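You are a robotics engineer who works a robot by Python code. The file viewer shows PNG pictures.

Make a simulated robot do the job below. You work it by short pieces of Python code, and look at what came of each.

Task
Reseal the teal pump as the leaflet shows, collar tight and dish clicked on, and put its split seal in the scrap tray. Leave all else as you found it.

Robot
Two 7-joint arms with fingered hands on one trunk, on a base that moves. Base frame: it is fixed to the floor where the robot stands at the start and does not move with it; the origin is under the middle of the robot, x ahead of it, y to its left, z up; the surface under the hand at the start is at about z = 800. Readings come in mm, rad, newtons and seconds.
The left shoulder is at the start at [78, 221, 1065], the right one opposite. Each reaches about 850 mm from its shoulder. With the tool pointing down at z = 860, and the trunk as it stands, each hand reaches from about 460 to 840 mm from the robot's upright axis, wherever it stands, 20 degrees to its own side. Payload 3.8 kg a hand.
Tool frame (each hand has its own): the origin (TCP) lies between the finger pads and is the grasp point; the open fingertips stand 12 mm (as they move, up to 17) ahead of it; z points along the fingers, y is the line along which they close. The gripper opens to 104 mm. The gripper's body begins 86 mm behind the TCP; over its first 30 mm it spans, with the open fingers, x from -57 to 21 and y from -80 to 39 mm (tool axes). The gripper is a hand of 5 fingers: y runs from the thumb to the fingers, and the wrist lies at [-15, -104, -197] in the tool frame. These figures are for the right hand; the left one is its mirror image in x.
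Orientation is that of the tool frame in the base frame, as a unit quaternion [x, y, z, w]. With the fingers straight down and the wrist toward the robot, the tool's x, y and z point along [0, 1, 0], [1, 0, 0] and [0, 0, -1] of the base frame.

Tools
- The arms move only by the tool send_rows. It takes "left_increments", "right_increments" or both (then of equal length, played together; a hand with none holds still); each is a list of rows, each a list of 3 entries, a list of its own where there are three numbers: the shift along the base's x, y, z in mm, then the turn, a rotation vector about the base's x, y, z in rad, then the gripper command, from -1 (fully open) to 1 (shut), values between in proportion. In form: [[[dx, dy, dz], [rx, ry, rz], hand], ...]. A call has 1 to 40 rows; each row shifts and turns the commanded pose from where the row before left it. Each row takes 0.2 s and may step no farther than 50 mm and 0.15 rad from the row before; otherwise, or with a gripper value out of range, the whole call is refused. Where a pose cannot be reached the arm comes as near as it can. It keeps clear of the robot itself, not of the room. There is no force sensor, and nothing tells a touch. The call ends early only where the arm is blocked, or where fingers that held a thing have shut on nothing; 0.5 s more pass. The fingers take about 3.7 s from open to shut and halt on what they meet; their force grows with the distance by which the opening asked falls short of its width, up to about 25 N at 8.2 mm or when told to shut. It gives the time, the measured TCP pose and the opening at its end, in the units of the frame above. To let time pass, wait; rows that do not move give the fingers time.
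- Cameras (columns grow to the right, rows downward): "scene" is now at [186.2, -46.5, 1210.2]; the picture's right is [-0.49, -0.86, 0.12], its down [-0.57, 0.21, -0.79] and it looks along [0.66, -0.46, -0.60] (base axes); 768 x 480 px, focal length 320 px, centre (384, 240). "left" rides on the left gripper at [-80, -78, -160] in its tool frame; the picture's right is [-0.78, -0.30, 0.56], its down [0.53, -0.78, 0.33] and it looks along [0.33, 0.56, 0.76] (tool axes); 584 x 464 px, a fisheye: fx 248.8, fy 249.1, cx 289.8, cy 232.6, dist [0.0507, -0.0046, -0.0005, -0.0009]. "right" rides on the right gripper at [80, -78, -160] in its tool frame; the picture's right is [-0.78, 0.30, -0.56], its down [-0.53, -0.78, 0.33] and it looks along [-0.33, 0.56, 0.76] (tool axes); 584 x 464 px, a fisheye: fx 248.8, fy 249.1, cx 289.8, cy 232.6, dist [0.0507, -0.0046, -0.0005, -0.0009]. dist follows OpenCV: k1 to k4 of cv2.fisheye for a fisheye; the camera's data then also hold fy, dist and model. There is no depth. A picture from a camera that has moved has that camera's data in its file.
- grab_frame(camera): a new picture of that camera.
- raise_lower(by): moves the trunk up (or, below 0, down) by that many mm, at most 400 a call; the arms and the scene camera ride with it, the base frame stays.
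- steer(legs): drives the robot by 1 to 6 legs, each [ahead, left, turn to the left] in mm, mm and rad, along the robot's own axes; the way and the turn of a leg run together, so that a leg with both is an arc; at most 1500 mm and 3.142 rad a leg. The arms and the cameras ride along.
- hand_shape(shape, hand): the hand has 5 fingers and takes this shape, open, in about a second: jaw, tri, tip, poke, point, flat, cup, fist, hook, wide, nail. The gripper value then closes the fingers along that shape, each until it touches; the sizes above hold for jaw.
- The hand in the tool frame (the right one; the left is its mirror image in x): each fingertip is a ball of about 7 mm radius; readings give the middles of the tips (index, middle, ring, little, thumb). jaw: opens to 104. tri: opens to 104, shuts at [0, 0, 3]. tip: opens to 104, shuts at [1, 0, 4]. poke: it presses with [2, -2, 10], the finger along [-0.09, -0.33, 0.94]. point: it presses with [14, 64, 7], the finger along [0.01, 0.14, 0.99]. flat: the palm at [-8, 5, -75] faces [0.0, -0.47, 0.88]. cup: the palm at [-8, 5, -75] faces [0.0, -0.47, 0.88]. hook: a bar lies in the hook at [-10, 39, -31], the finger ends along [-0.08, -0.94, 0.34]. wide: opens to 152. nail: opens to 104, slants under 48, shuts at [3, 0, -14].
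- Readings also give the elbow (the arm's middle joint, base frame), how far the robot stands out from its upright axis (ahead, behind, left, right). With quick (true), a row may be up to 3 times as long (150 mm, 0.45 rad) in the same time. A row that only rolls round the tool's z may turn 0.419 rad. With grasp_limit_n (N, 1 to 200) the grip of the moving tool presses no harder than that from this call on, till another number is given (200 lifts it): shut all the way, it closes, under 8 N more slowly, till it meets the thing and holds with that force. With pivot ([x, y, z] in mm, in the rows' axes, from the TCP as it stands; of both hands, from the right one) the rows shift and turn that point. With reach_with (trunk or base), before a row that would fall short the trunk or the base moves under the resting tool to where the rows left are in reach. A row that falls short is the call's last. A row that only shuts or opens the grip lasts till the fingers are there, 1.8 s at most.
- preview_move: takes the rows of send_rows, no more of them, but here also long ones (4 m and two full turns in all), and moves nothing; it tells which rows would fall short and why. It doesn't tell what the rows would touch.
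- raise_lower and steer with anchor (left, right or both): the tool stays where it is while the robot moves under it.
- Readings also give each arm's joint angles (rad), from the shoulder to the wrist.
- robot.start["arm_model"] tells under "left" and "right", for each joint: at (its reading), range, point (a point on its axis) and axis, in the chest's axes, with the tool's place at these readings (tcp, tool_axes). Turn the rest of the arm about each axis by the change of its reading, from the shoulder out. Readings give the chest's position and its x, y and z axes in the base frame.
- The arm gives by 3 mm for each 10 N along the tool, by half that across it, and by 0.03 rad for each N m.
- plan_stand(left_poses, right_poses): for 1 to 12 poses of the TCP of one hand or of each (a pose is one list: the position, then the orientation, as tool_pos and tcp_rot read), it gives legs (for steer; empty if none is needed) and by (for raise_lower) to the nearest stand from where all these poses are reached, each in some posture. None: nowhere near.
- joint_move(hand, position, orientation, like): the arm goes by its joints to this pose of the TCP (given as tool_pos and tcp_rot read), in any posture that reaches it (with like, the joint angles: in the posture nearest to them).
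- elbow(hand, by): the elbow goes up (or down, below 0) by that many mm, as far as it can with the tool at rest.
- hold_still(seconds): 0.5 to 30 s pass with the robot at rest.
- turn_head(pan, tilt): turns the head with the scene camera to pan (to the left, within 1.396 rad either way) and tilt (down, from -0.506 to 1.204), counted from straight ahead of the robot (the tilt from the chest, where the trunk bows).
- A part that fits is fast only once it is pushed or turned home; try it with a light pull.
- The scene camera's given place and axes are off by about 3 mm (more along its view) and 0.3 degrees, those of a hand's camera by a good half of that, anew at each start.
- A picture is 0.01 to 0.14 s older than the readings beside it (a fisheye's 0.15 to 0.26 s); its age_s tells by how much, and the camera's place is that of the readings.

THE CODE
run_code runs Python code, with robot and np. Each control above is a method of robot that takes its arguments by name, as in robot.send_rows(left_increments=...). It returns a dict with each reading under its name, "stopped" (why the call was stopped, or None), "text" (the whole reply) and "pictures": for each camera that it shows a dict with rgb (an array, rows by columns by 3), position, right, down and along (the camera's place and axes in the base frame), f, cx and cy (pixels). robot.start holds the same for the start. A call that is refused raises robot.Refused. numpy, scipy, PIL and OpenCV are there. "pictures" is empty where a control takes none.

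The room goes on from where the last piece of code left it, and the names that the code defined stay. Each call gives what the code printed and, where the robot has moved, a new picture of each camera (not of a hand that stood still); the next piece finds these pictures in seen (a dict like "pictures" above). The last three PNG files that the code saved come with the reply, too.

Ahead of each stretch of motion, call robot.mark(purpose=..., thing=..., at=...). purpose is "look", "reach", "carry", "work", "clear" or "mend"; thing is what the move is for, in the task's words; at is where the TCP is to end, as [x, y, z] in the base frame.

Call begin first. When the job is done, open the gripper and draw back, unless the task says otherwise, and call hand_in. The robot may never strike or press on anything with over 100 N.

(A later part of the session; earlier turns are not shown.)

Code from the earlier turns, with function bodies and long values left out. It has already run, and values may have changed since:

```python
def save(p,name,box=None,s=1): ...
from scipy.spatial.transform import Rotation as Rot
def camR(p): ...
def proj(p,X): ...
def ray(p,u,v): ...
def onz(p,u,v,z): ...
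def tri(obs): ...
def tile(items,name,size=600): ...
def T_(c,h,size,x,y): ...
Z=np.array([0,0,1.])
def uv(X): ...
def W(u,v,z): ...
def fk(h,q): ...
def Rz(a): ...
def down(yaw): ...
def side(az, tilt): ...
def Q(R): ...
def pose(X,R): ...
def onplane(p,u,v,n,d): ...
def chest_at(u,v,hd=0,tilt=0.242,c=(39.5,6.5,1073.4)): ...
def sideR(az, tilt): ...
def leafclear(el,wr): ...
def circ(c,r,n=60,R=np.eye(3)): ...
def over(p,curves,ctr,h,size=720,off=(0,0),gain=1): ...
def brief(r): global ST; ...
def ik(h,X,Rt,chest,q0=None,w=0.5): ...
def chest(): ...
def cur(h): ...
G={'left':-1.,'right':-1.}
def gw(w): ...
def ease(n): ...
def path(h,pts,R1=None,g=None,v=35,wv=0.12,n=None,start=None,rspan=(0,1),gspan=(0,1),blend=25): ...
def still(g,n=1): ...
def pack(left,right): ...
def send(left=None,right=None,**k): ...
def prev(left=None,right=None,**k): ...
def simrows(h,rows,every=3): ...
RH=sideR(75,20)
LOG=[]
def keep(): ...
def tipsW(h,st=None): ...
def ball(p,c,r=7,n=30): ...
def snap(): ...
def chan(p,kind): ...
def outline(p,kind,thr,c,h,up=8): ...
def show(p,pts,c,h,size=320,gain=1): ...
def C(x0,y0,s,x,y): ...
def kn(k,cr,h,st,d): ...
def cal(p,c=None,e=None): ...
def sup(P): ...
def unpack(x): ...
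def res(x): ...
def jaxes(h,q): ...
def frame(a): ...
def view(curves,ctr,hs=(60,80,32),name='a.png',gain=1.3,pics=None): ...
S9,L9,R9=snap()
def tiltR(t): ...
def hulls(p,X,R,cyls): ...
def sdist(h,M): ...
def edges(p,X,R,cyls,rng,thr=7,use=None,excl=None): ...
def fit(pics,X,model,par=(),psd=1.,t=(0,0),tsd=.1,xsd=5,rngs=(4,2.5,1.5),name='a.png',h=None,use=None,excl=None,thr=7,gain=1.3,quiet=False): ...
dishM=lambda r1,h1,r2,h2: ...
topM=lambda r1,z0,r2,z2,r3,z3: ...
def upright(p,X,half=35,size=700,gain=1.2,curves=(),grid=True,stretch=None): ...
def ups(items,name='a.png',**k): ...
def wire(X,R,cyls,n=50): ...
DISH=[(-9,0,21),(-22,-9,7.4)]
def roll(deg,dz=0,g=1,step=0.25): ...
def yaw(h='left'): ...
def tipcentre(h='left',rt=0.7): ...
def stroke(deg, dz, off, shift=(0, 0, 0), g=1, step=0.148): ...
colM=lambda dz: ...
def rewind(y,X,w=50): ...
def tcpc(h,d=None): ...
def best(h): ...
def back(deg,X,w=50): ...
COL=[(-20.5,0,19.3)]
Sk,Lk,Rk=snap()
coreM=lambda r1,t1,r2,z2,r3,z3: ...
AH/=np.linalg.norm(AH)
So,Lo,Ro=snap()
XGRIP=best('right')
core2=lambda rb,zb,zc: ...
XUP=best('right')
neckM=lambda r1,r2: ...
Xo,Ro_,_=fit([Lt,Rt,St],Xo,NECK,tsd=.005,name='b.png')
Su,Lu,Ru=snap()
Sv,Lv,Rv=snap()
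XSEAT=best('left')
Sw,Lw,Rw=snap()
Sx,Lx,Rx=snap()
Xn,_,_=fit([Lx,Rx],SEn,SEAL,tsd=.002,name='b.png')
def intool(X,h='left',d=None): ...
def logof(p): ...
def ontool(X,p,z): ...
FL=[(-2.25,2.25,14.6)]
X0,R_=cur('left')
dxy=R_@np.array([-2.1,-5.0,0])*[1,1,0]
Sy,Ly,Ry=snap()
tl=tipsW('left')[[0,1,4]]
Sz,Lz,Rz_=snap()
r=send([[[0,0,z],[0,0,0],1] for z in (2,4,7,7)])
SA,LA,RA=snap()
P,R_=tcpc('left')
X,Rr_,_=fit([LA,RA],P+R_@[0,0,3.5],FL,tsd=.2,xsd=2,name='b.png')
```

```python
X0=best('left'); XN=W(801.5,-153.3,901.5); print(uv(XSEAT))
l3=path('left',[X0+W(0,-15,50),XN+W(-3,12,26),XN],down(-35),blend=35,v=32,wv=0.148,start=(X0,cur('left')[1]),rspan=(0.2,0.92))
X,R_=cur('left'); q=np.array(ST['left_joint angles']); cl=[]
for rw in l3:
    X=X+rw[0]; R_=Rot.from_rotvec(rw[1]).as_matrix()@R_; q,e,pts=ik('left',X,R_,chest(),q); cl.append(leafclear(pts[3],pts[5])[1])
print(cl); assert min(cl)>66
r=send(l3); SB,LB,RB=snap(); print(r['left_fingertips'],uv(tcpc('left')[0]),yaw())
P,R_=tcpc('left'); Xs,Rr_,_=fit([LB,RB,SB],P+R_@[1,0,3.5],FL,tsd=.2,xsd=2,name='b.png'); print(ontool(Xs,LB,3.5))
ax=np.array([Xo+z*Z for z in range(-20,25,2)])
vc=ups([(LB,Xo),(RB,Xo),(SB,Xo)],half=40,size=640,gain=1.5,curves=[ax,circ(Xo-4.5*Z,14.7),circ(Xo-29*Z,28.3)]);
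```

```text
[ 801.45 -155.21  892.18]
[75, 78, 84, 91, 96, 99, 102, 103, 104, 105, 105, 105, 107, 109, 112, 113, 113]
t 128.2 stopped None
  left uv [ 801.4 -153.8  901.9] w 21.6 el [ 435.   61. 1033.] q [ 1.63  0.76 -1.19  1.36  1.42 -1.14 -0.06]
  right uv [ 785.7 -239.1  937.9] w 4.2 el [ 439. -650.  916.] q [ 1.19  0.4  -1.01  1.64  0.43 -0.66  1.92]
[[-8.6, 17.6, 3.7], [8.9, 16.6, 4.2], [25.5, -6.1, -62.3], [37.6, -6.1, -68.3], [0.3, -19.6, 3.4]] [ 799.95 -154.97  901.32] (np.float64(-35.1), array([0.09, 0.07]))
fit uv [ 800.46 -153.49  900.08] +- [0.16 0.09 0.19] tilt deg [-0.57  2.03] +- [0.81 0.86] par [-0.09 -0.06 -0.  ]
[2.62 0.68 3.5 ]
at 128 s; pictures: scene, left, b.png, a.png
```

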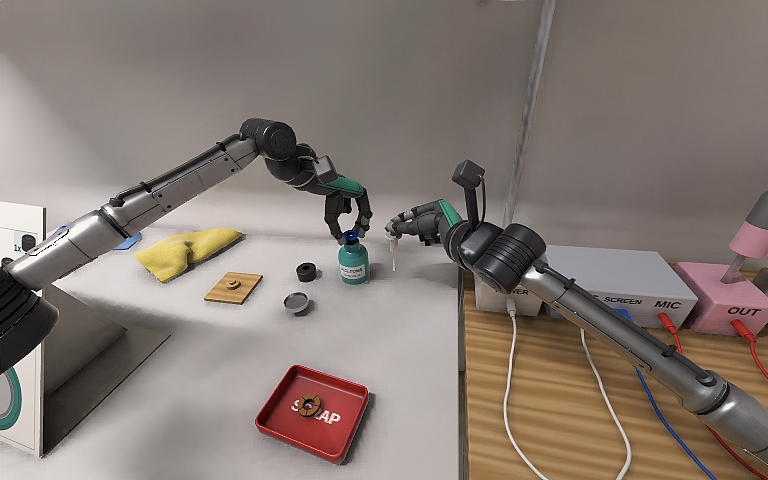

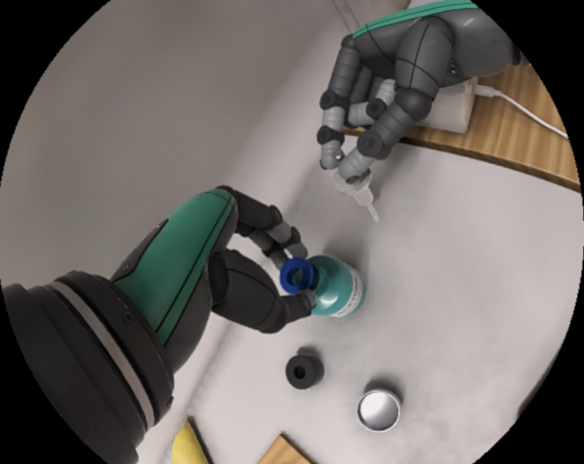

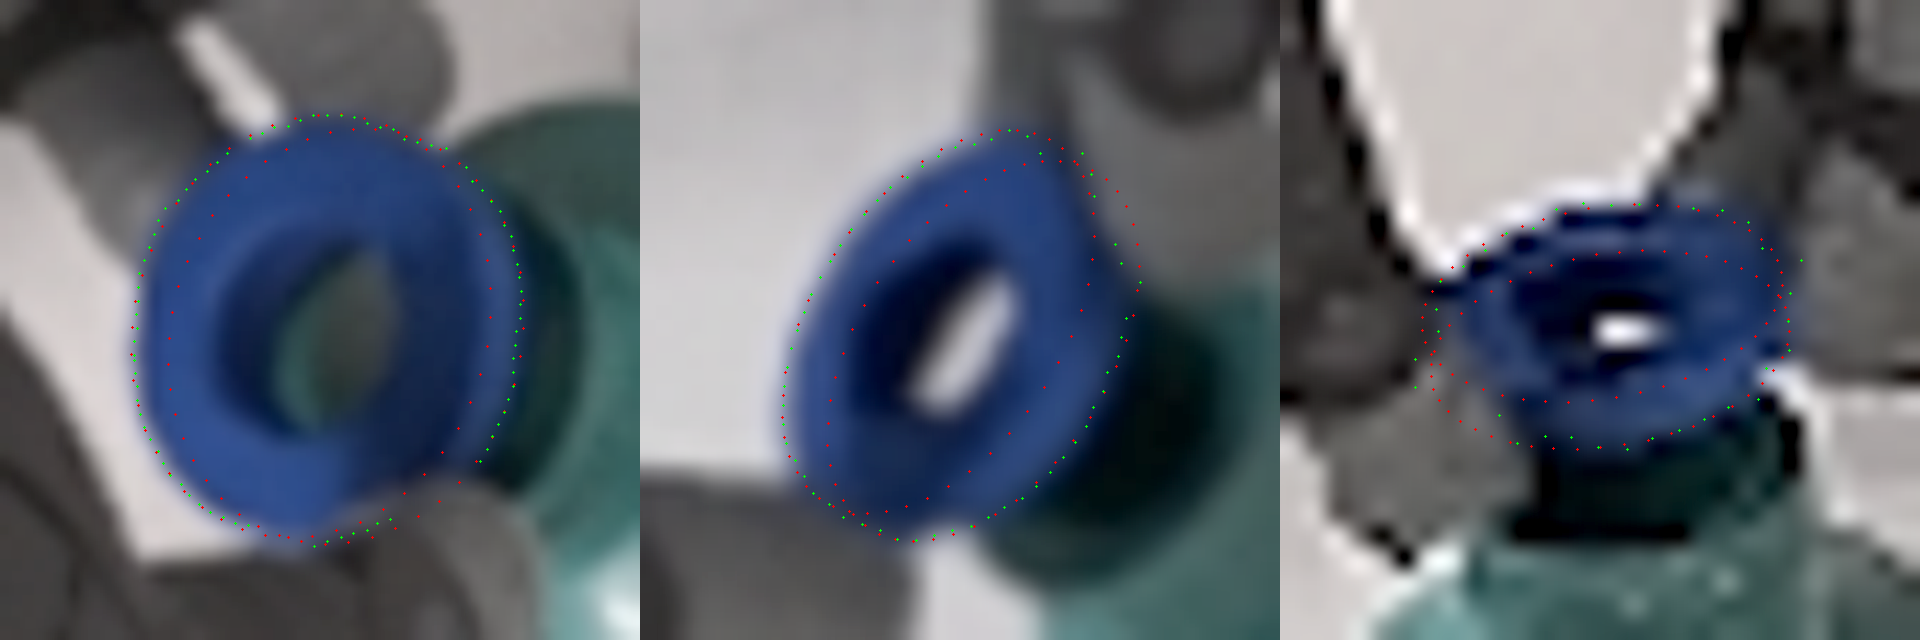

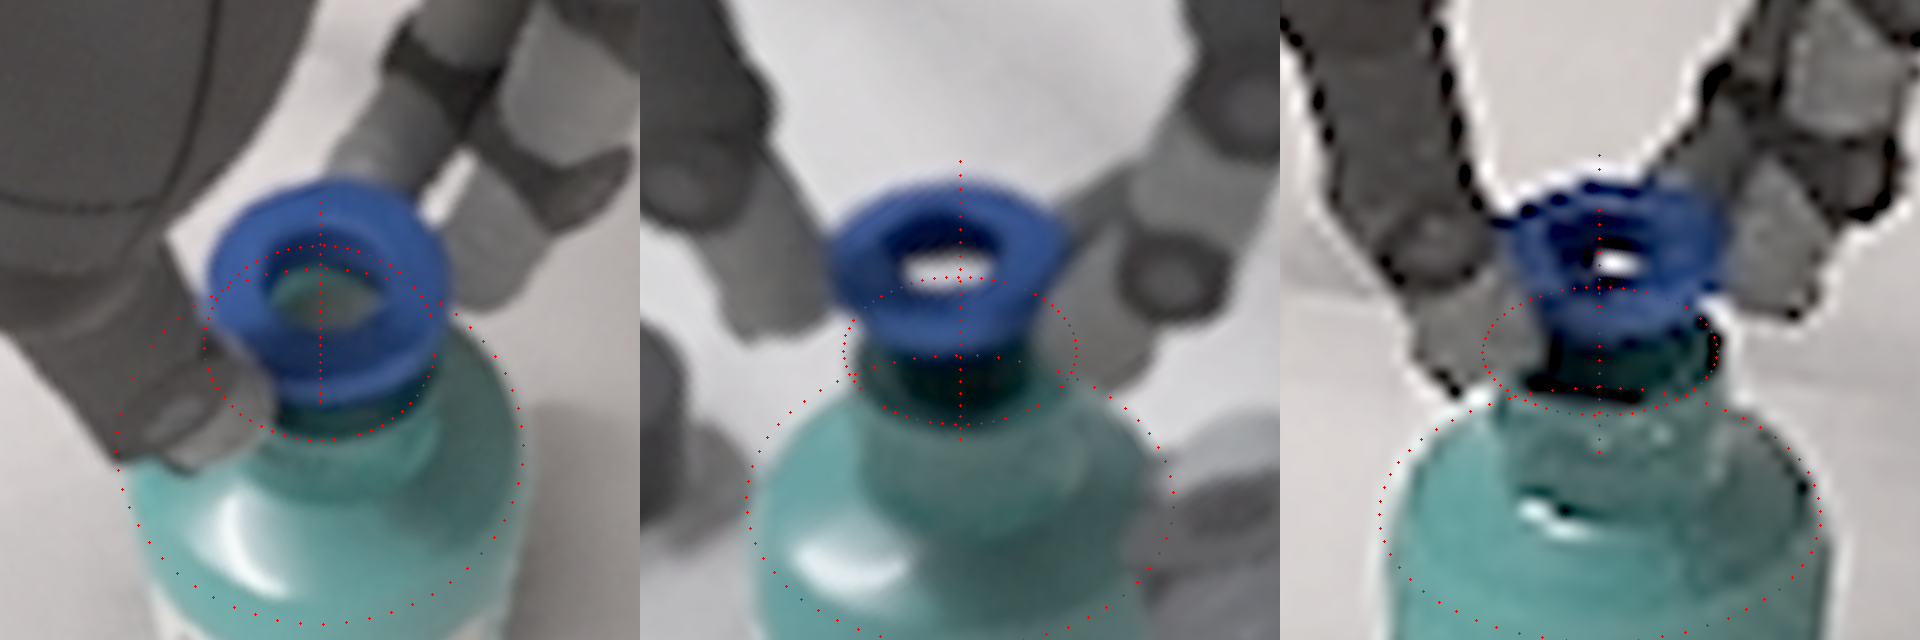

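```python
r=send([[W(1.2,.4,-1.5).tolist(),[0,0,0],1],[W(1.0,.4,-3.5).tolist(),[0,0,0],1],[W(.2,0,-3).tolist(),[0,0,0],1]]); SC,LC,RC=snap(); print(uv(tcpc('left')[0]))
vc=ups([(LC,Xo),(RC,Xo),(SC,Xo)],half=40,size=640,gain=1.5,curves=[ax,circ(Xo-4.5*Z,14.7),circ(Xo-29*Z,28.3)]);
```

```text
t 129.1 stopped None
  left uv [ 803.1 -154.4  894.3] w 21.6 el [ 436.   63. 1030.] q [ 1.62  0.76 -1.19  1.34  1.42 -1.13 -0.07]
  right uv [ 785.7 -239.1  937.8] w 4.2 el [ 439. -650.  916.] q [ 1.19  0.4  -1.01  1.64  0.43 -0.66  1.92]
[ 802.67 -153.9   893.73]
at 129 s; pictures: scene, left, a.png
```

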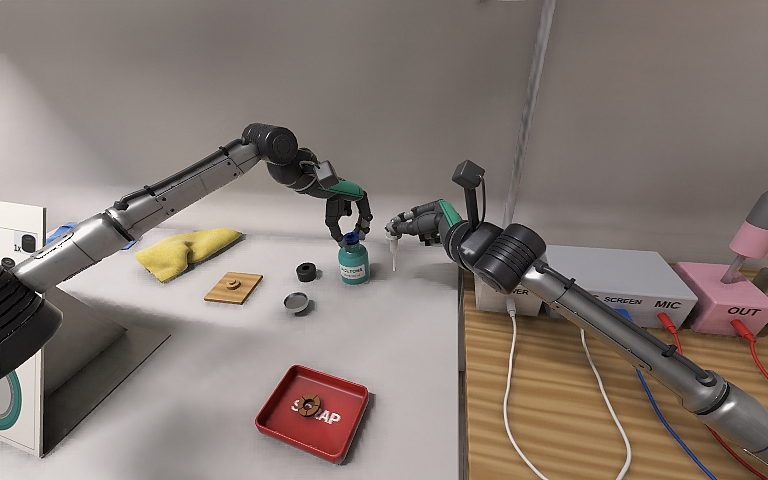

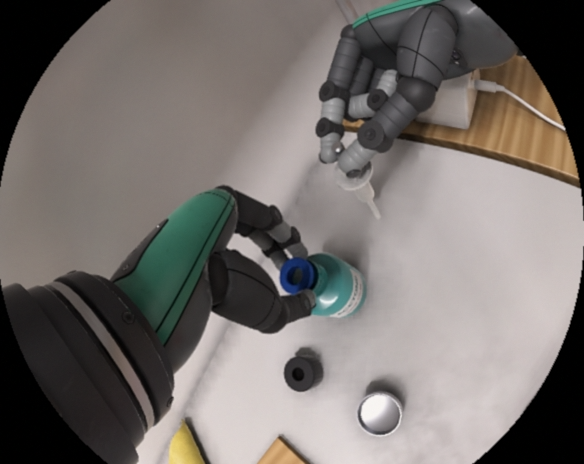

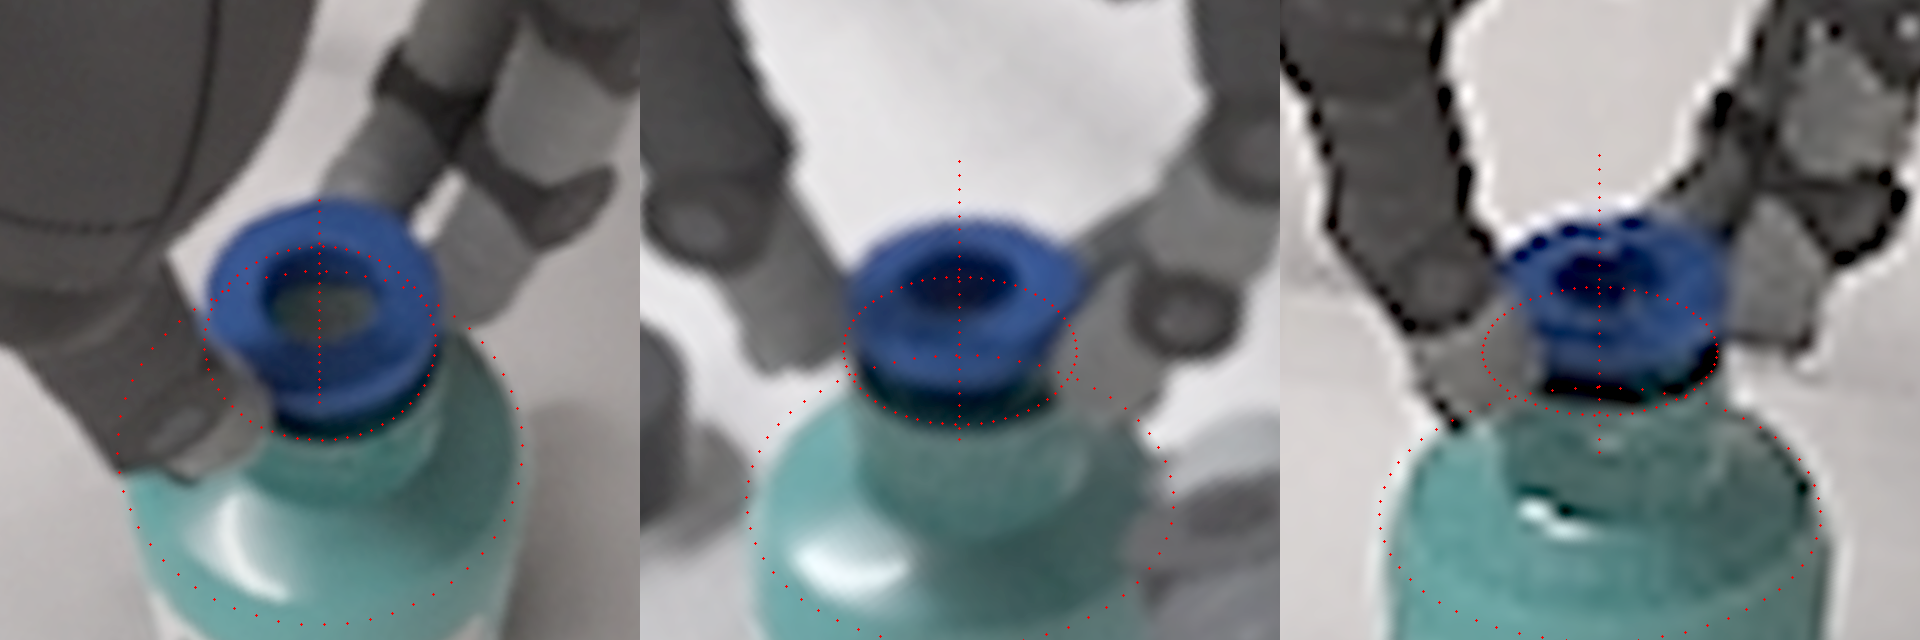

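```python
r=send([[W(-.2,-.3,-3).tolist(),[0,0,0],1],[W(0,0,-2.2).tolist(),[0,0,0],1]]); SD,LD,RD_=snap(); print(uv(tcpc('left')[0]))
vc=ups([(LD,Xo),(RD_,Xo),(SD,Xo)],half=40,size=640,gain=1.5,curves=[ax,circ(Xo-29*Z,28.3)]);
```

```text
t 129.7 stopped None
  left uv [ 803.4 -153.6  891.1] w 21.7 el [ 437.   65. 1027.] q [ 1.61  0.76 -1.19  1.35  1.42 -1.12 -0.07]
  right uv [ 785.2 -239.2  938.3] w 4.2 el [ 439. -650.  916.] q [ 1.19  0.4  -1.01  1.64  0.43 -0.66  1.92]
[ 803.75 -153.5   891.2 ]
at 130 s; pictures: scene, a.png
```

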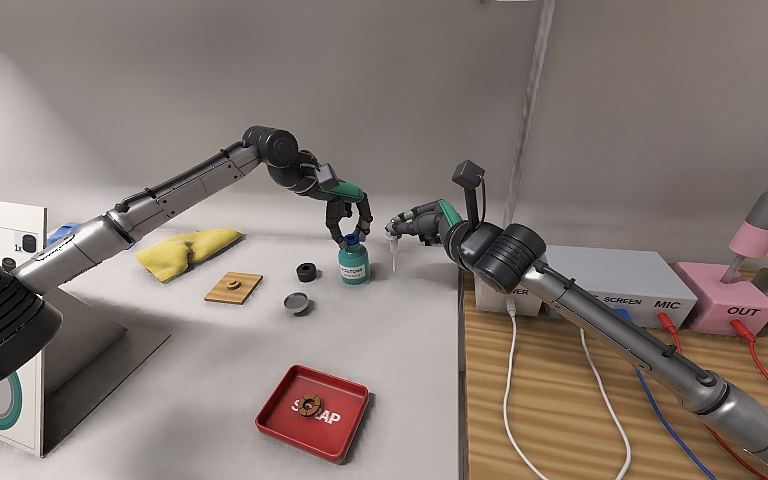

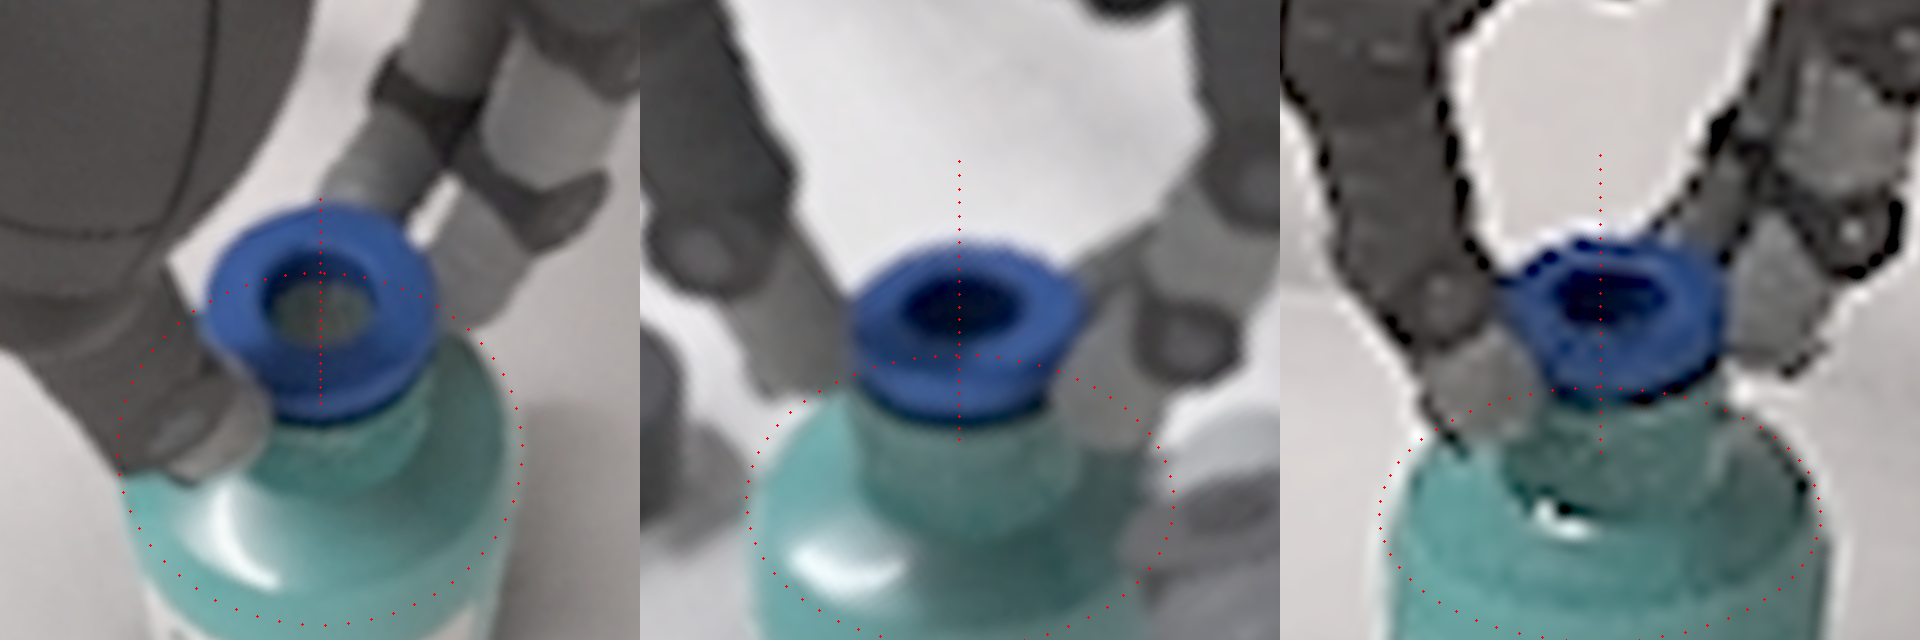

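```python
robot.mark(purpose='clear',thing='new blue seal',at=cur('left')[0].tolist())
r=send(still(gw(42))); SE_,LE,RE=snap(); print(uv(tcpc('left')[0]),r['left_fingertips'])
vc=ups([(LE,Xo),(RE,Xo),(SE_,Xo)],half=40,size=640,gain=1.5,curves=[ax,circ(Xo-29*Z,28.3)]);
CORE3=[(-2.5,0,14.5),(0,11,7.1),(-38,-2.5,6.7),(-44,-38,2.3,6.7),(-85,-44,2.3)]
Xq,Rq,_=fit([LE,SE_],best('right')+RH@[0.7,0,3.5]-19.5*Z,CORE3,thr=3,tsd=.1,name='b.png',xsd=2)
```

```text
t 131.4 stopped None
  left uv [ 802.7 -152.7  888.1] w 41.6 el [ 437.   65. 1027.] q [ 1.61  0.76 -1.19  1.35  1.42 -1.12 -0.07]
  right uv [ 785.7 -239.1  937.9] w 4.2 el [ 439. -650.  916.] q [ 1.19  0.4  -1.01  1.64  0.43 -0.66  1.92]
[ 803.28 -154.3   889.17] [[-9.2, 27.2, 3.8], [8.0, 27.8, 4.1], [24.5, -6.8, -56.6], [35.6, -7.2, -62.4], [0.0, -29.4, 2.4]]
fit uv [ 786.52 -237.89  917.93] +- [0.3  0.19 0.4 ] tilt deg [-1.28 -2.14] +- [0.36 0.26] par [ 0.2  -0.17]
at 131 s; pictures: scene, left, a.png, b.png
```

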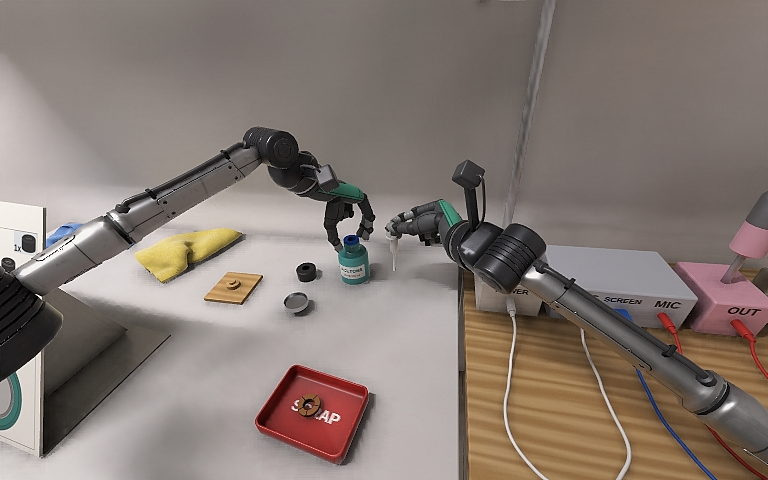

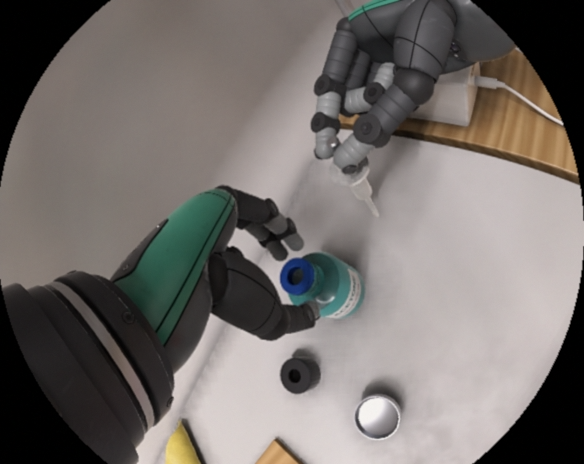

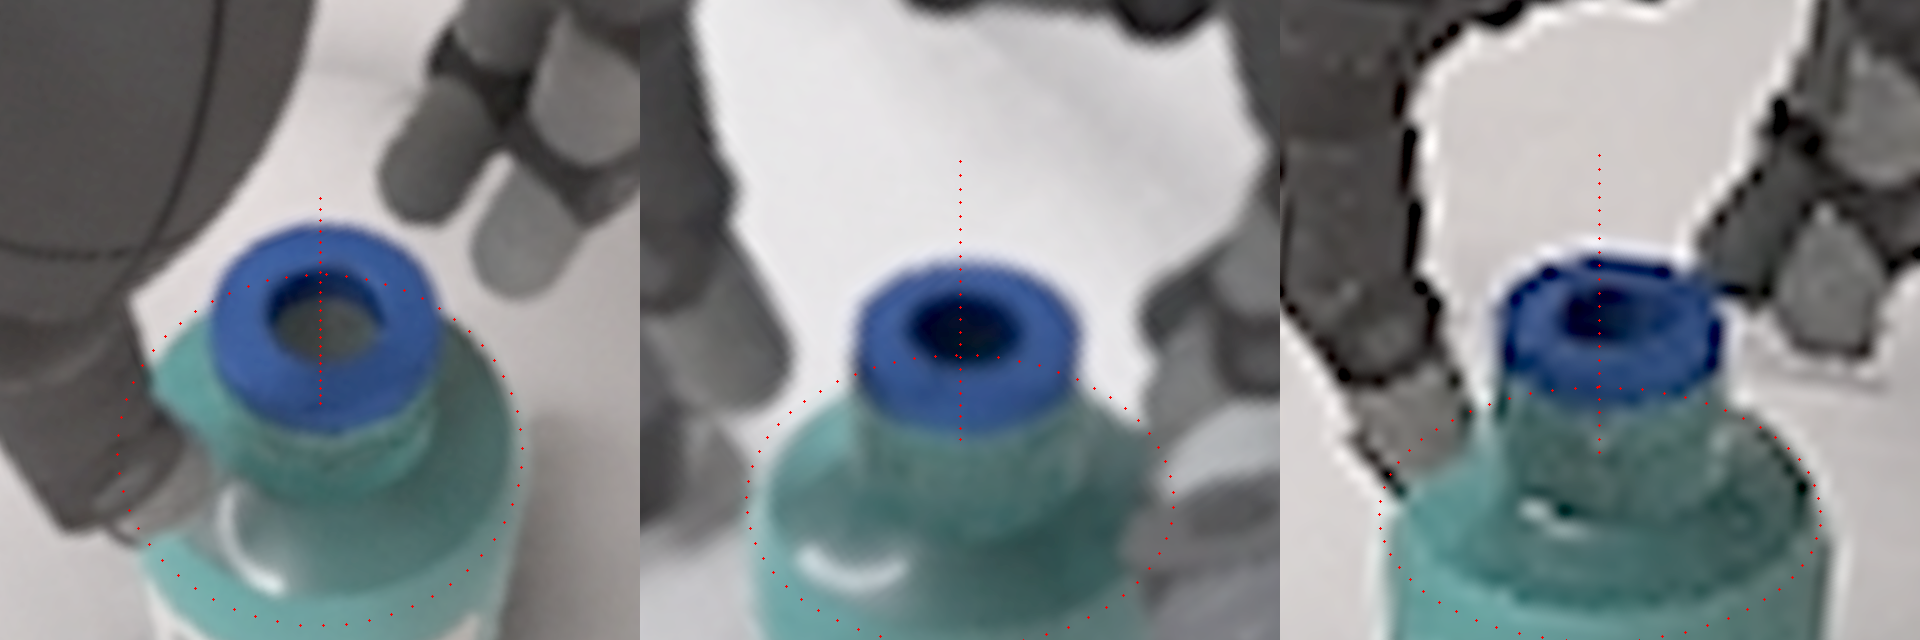

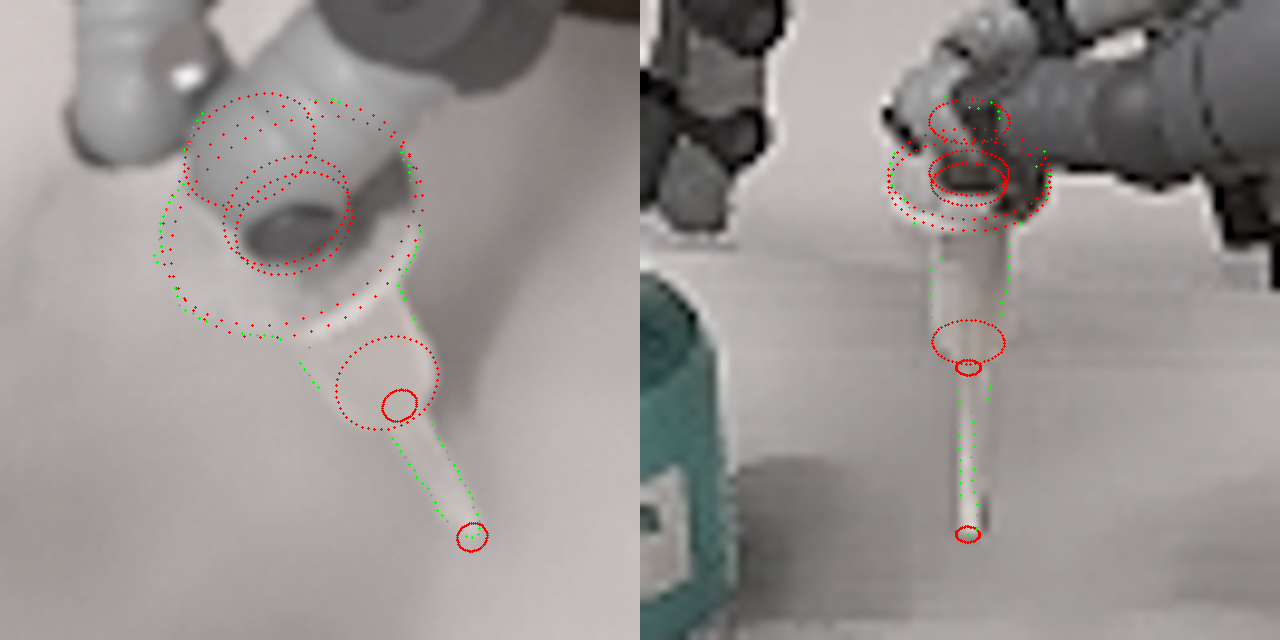

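```python
X0=best('left'); XR=best('right'); XK=W(790.3,-54.8,815.5)
ll=path('left',[X0+36*Z,XK+108*Z,XK],down(-20),g=gw(54),gspan=(.15,.6),blend=40,v=28,start=(X0,cur('left')[1]),rspan=(.1,.8))
XU2=XUP+W(-2.5,-1.5,-2)
rr=still(1,3)+path('right',[XU2-58*AH,XU2],blend=45,v=20,start=(XR,cur('right')[1]))
print(len(ll),len(rr)); prev(ll,rr)
robot.mark(purpose='carry',thing='pump core',at=XU2.tolist())
r=send(ll,rr); SF,LF,RF=snap(); print(r['right_fingertips'])
ax=np.array([Xo+z*Z for z in range(0,100,5)])
vc=ups([(LF,Xo+35*Z),(RF,Xo+35*Z),(SF,Xo+35*Z)],half=64,size=640,gain=1,curves=[ax]);
```

```text
11 12
every row is in reach
left fingertips at the last pose, as now bent (base frame): [[739.0, -347.0, 812.0], [750.0, -334.0, 812.0], [735.0, -300.0, 873.0], [740.0, -290.0, 878.0], [701.0, -304.0, 813.0]]
right fingertips at the last pose, as now bent (base frame): [[709.0, -426.0, 1010.0], [664.0, -471.0, 1022.0], [656.0, -480.0, 1008.0], [649.0, -486.0, 999.0], [693.0, -417.0, 1009.0]]
t 135.0 stopped None
  left uv [790.5 -54.2 815.9] w 52.7 el [ 387.  109. 1016.] q [ 1.48  0.98 -1.24  1.44  1.3  -0.95  0.12]
  right uv [ 802.2 -158.2 1011. ] w 3.3 el [ 477. -570.  959.] q [ 1.39  0.12 -1.01  1.41  0.45 -0.77  1.92]
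[[2.0, 9.5, 4.2], [-7.9, -1.3, -58.7], [-25.3, -4.4, -65.4], [-36.6, -6.3, -70.4], [1.1, -8.6, 3.7]]
at 135 s; pictures: scene, right, left, a.png
```

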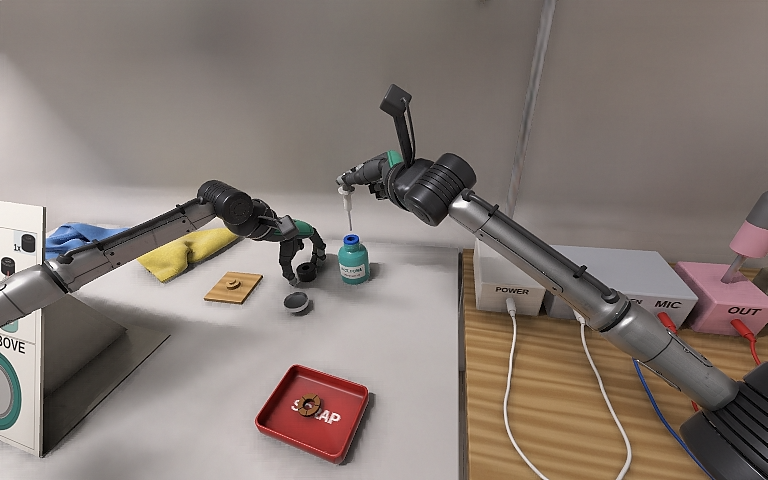

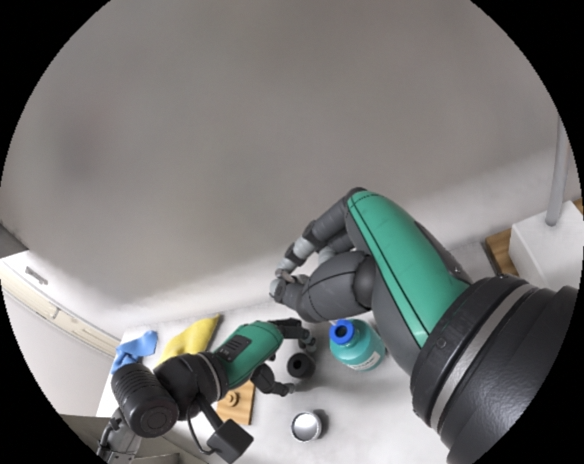

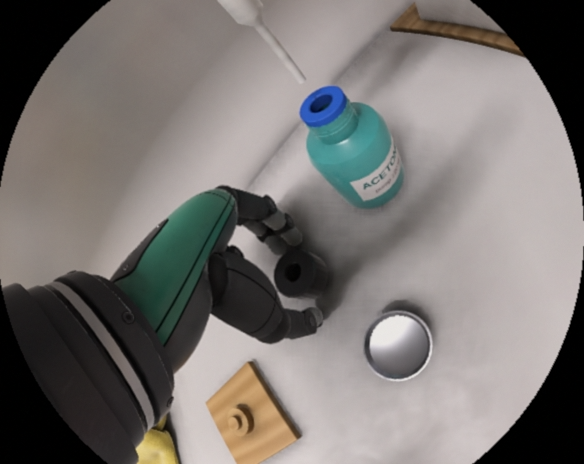

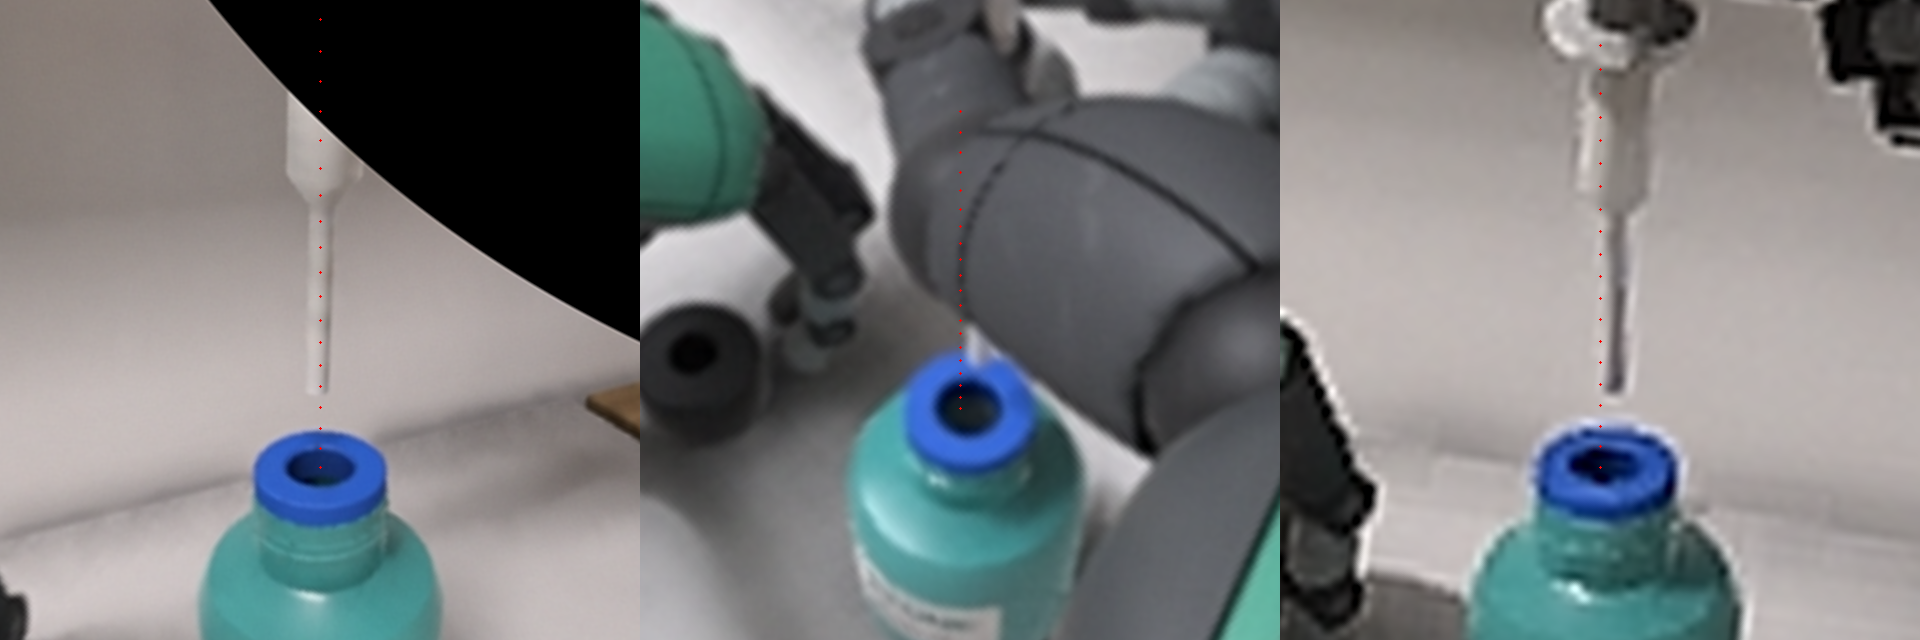

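```python
robot.mark(purpose='carry',thing='pump core',at=XGRIP.tolist())
r=send(None,[[W(-.6,.6,-3).tolist(),[0,0,0],1],[W(-.5,.5,-7).tolist(),[0,0,0],1]]+[[[0,0,-z],[0,0,0],1] for z in (10,11,11,8,4)]); SG,LG,RG=snap(); print(r['right_fingertips'],uv(XGRIP))
vc=ups([(LG,Xo+25*Z),(SG,Xo+25*Z)],half=50,size=700,gain=1,curves=[ax]);
```

```text
t 136.8 stopped None
  left uv [790.7 -54.2 815.7] w 52.7 el [ 387.  109. 1016.] q [ 1.48  0.98 -1.24  1.44  1.3  -0.95  0.12]
  right uv [ 800.6 -157.4  955.4] w 3.3 el [ 460. -571.  935.] q [ 1.29  0.14 -1.04  1.4   0.35 -0.69  1.96]
[[2.0, 9.5, 4.2], [-7.9, -1.3, -58.7], [-25.3, -4.4, -65.4], [-36.6, -6.3, -70.4], [1.1, -8.6, 3.7]] [ 802.31 -155.55  915.49]
at 137 s; pictures: scene, right, a.png
```

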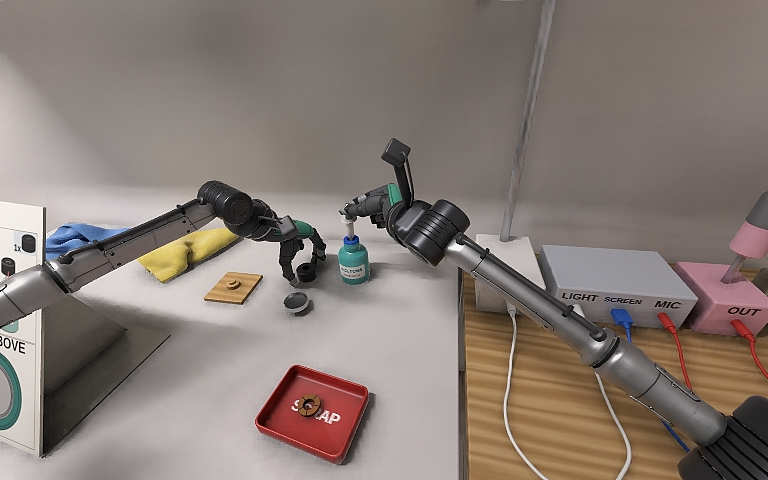

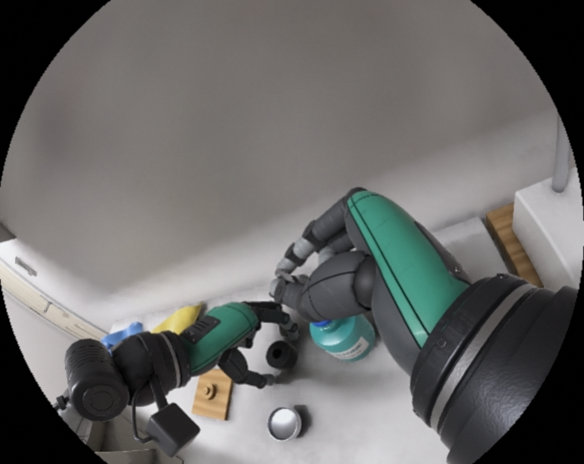

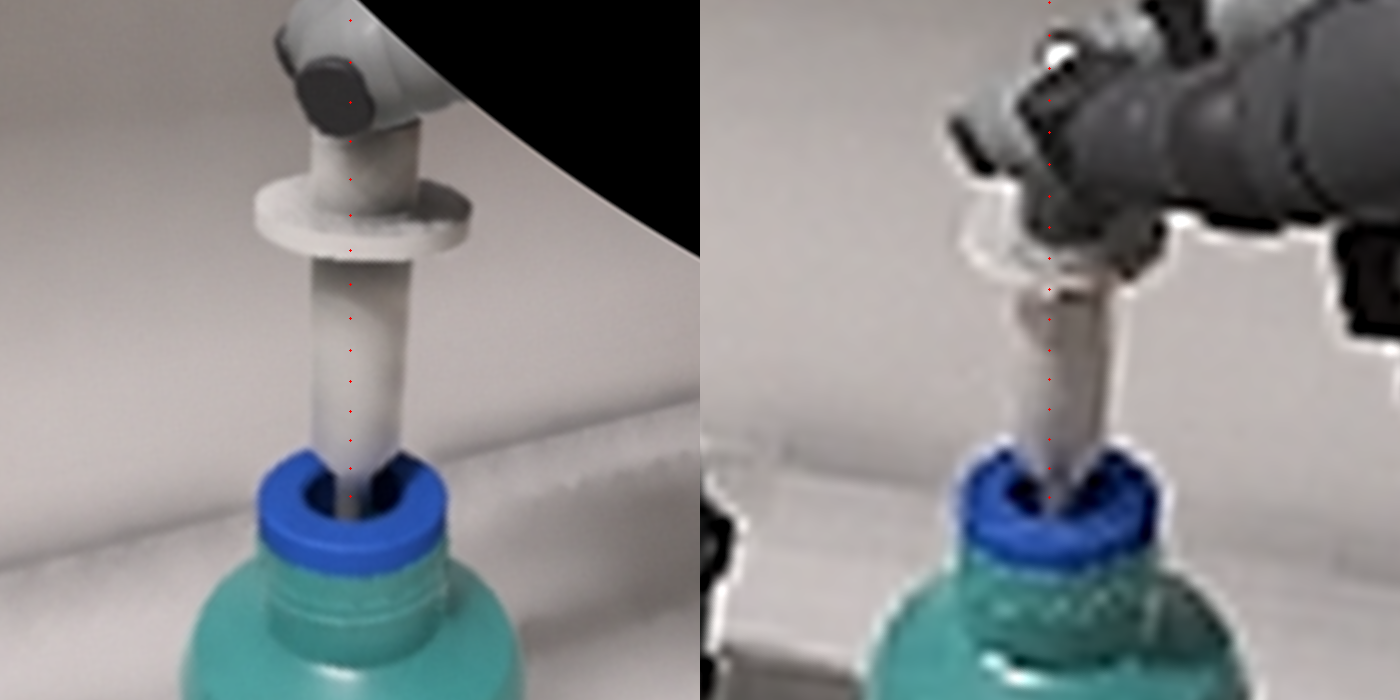

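```python
r=send(None,[[W(.15,.1,-z).tolist(),[0,0,0],1] for z in (3,4,4,3)]); SH,LH,RH_=snap(); print(r['right_fingertips'])
vc=ups([(LH,Xo+25*Z),(SH,Xo+25*Z)],half=50,size=700,gain=1,curves=[ax]);
```

```text
t 137.9 stopped None
  left uv [790.6 -54.3 815.7] w 52.7 el [ 387.  109. 1016.] q [ 1.48  0.98 -1.24  1.44  1.3  -0.95  0.12]
  right uv [ 801.  -157.9  940.1] w 3.3 el [ 460. -574.  926.] q [ 1.27  0.13 -1.05  1.38  0.33 -0.66  1.96]
[[2.0, 9.5, 4.2], [-7.9, -1.3, -58.7], [-25.3, -4.4, -65.4], [-36.6, -6.3, -70.4], [1.1, -8.6, 3.7]]
at 138 s; pictures: scene, right, a.png
```

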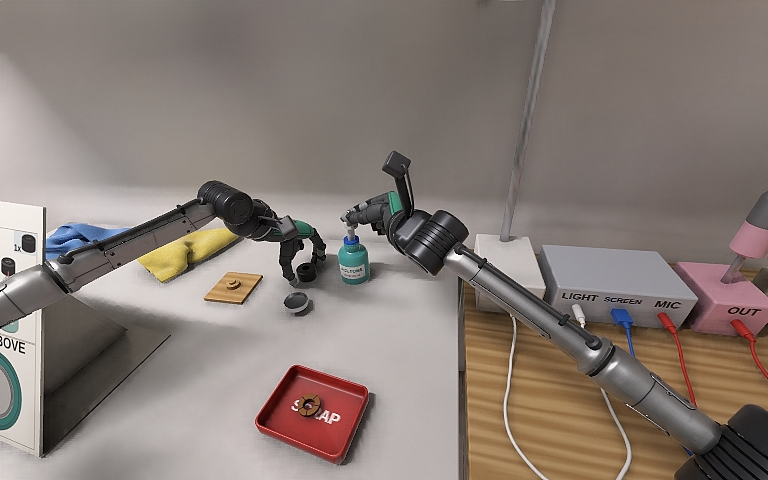

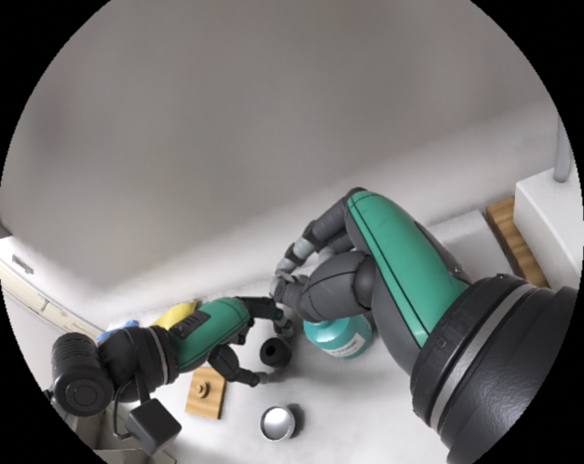

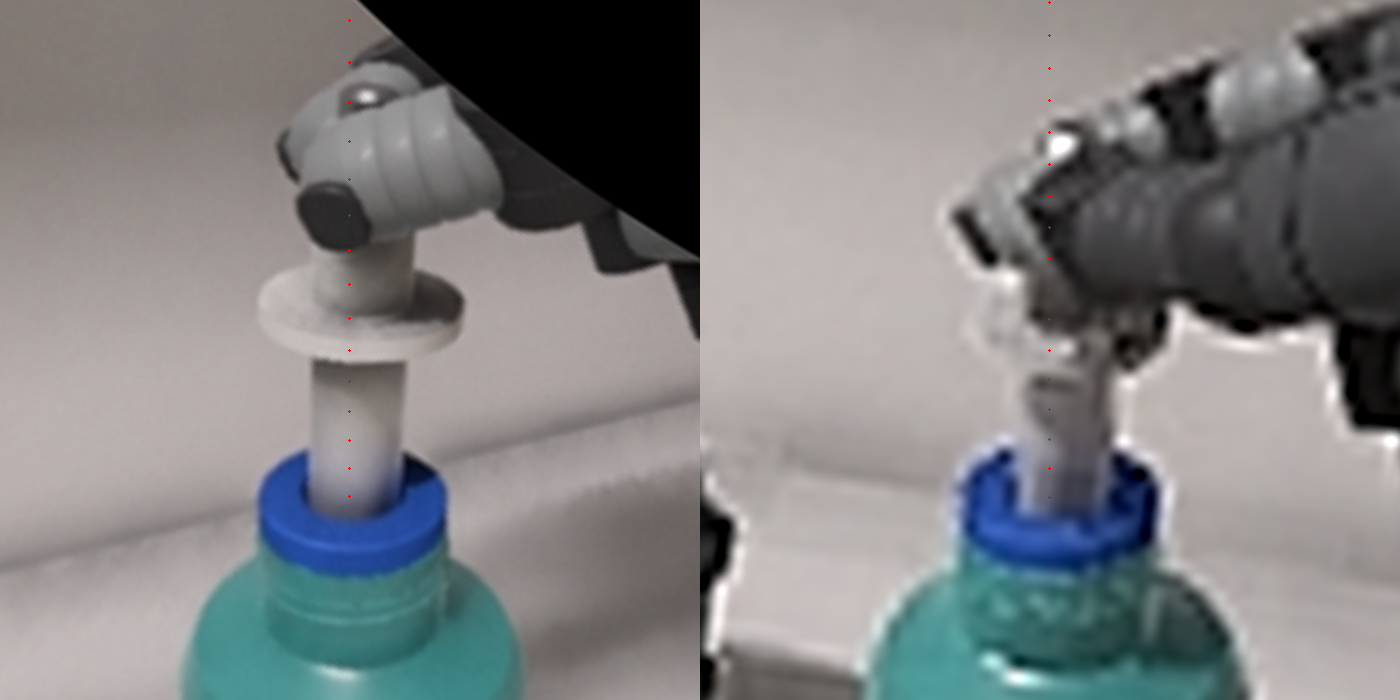

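```python
r=send(None,[[W(.15,.3,-z).tolist(),[0,0,0],1] for z in (4,7,7,5,3)]+[[[0,0,-1.8],[0,0,0],1]]); SI,LI,RI=snap(); print(r['right_fingertips'])
vc=ups([(Lo,Xo+5*Z),(LI,Xo+5*Z),(SI,Xo+5*Z)],half=35,size=640,gain=1);
```

```text
t 139.6 stopped None
  left uv [790.6 -54.3 815.8] w 52.7 el [ 387.  109. 1016.] q [ 1.48  0.98 -1.24  1.44  1.3  -0.95  0.12]
  right uv [ 801.8 -156.8  913.1] w 3.3 el [ 452. -571.  912.] q [ 1.22  0.12 -1.05  1.35  0.28 -0.61  1.97]
[[2.0, 9.5, 4.2], [-7.9, -1.3, -58.7], [-25.3, -4.4, -65.4], [-36.6, -6.3, -70.4], [1.1, -8.6, 3.7]]
at 140 s; pictures: scene, right, a.png
```

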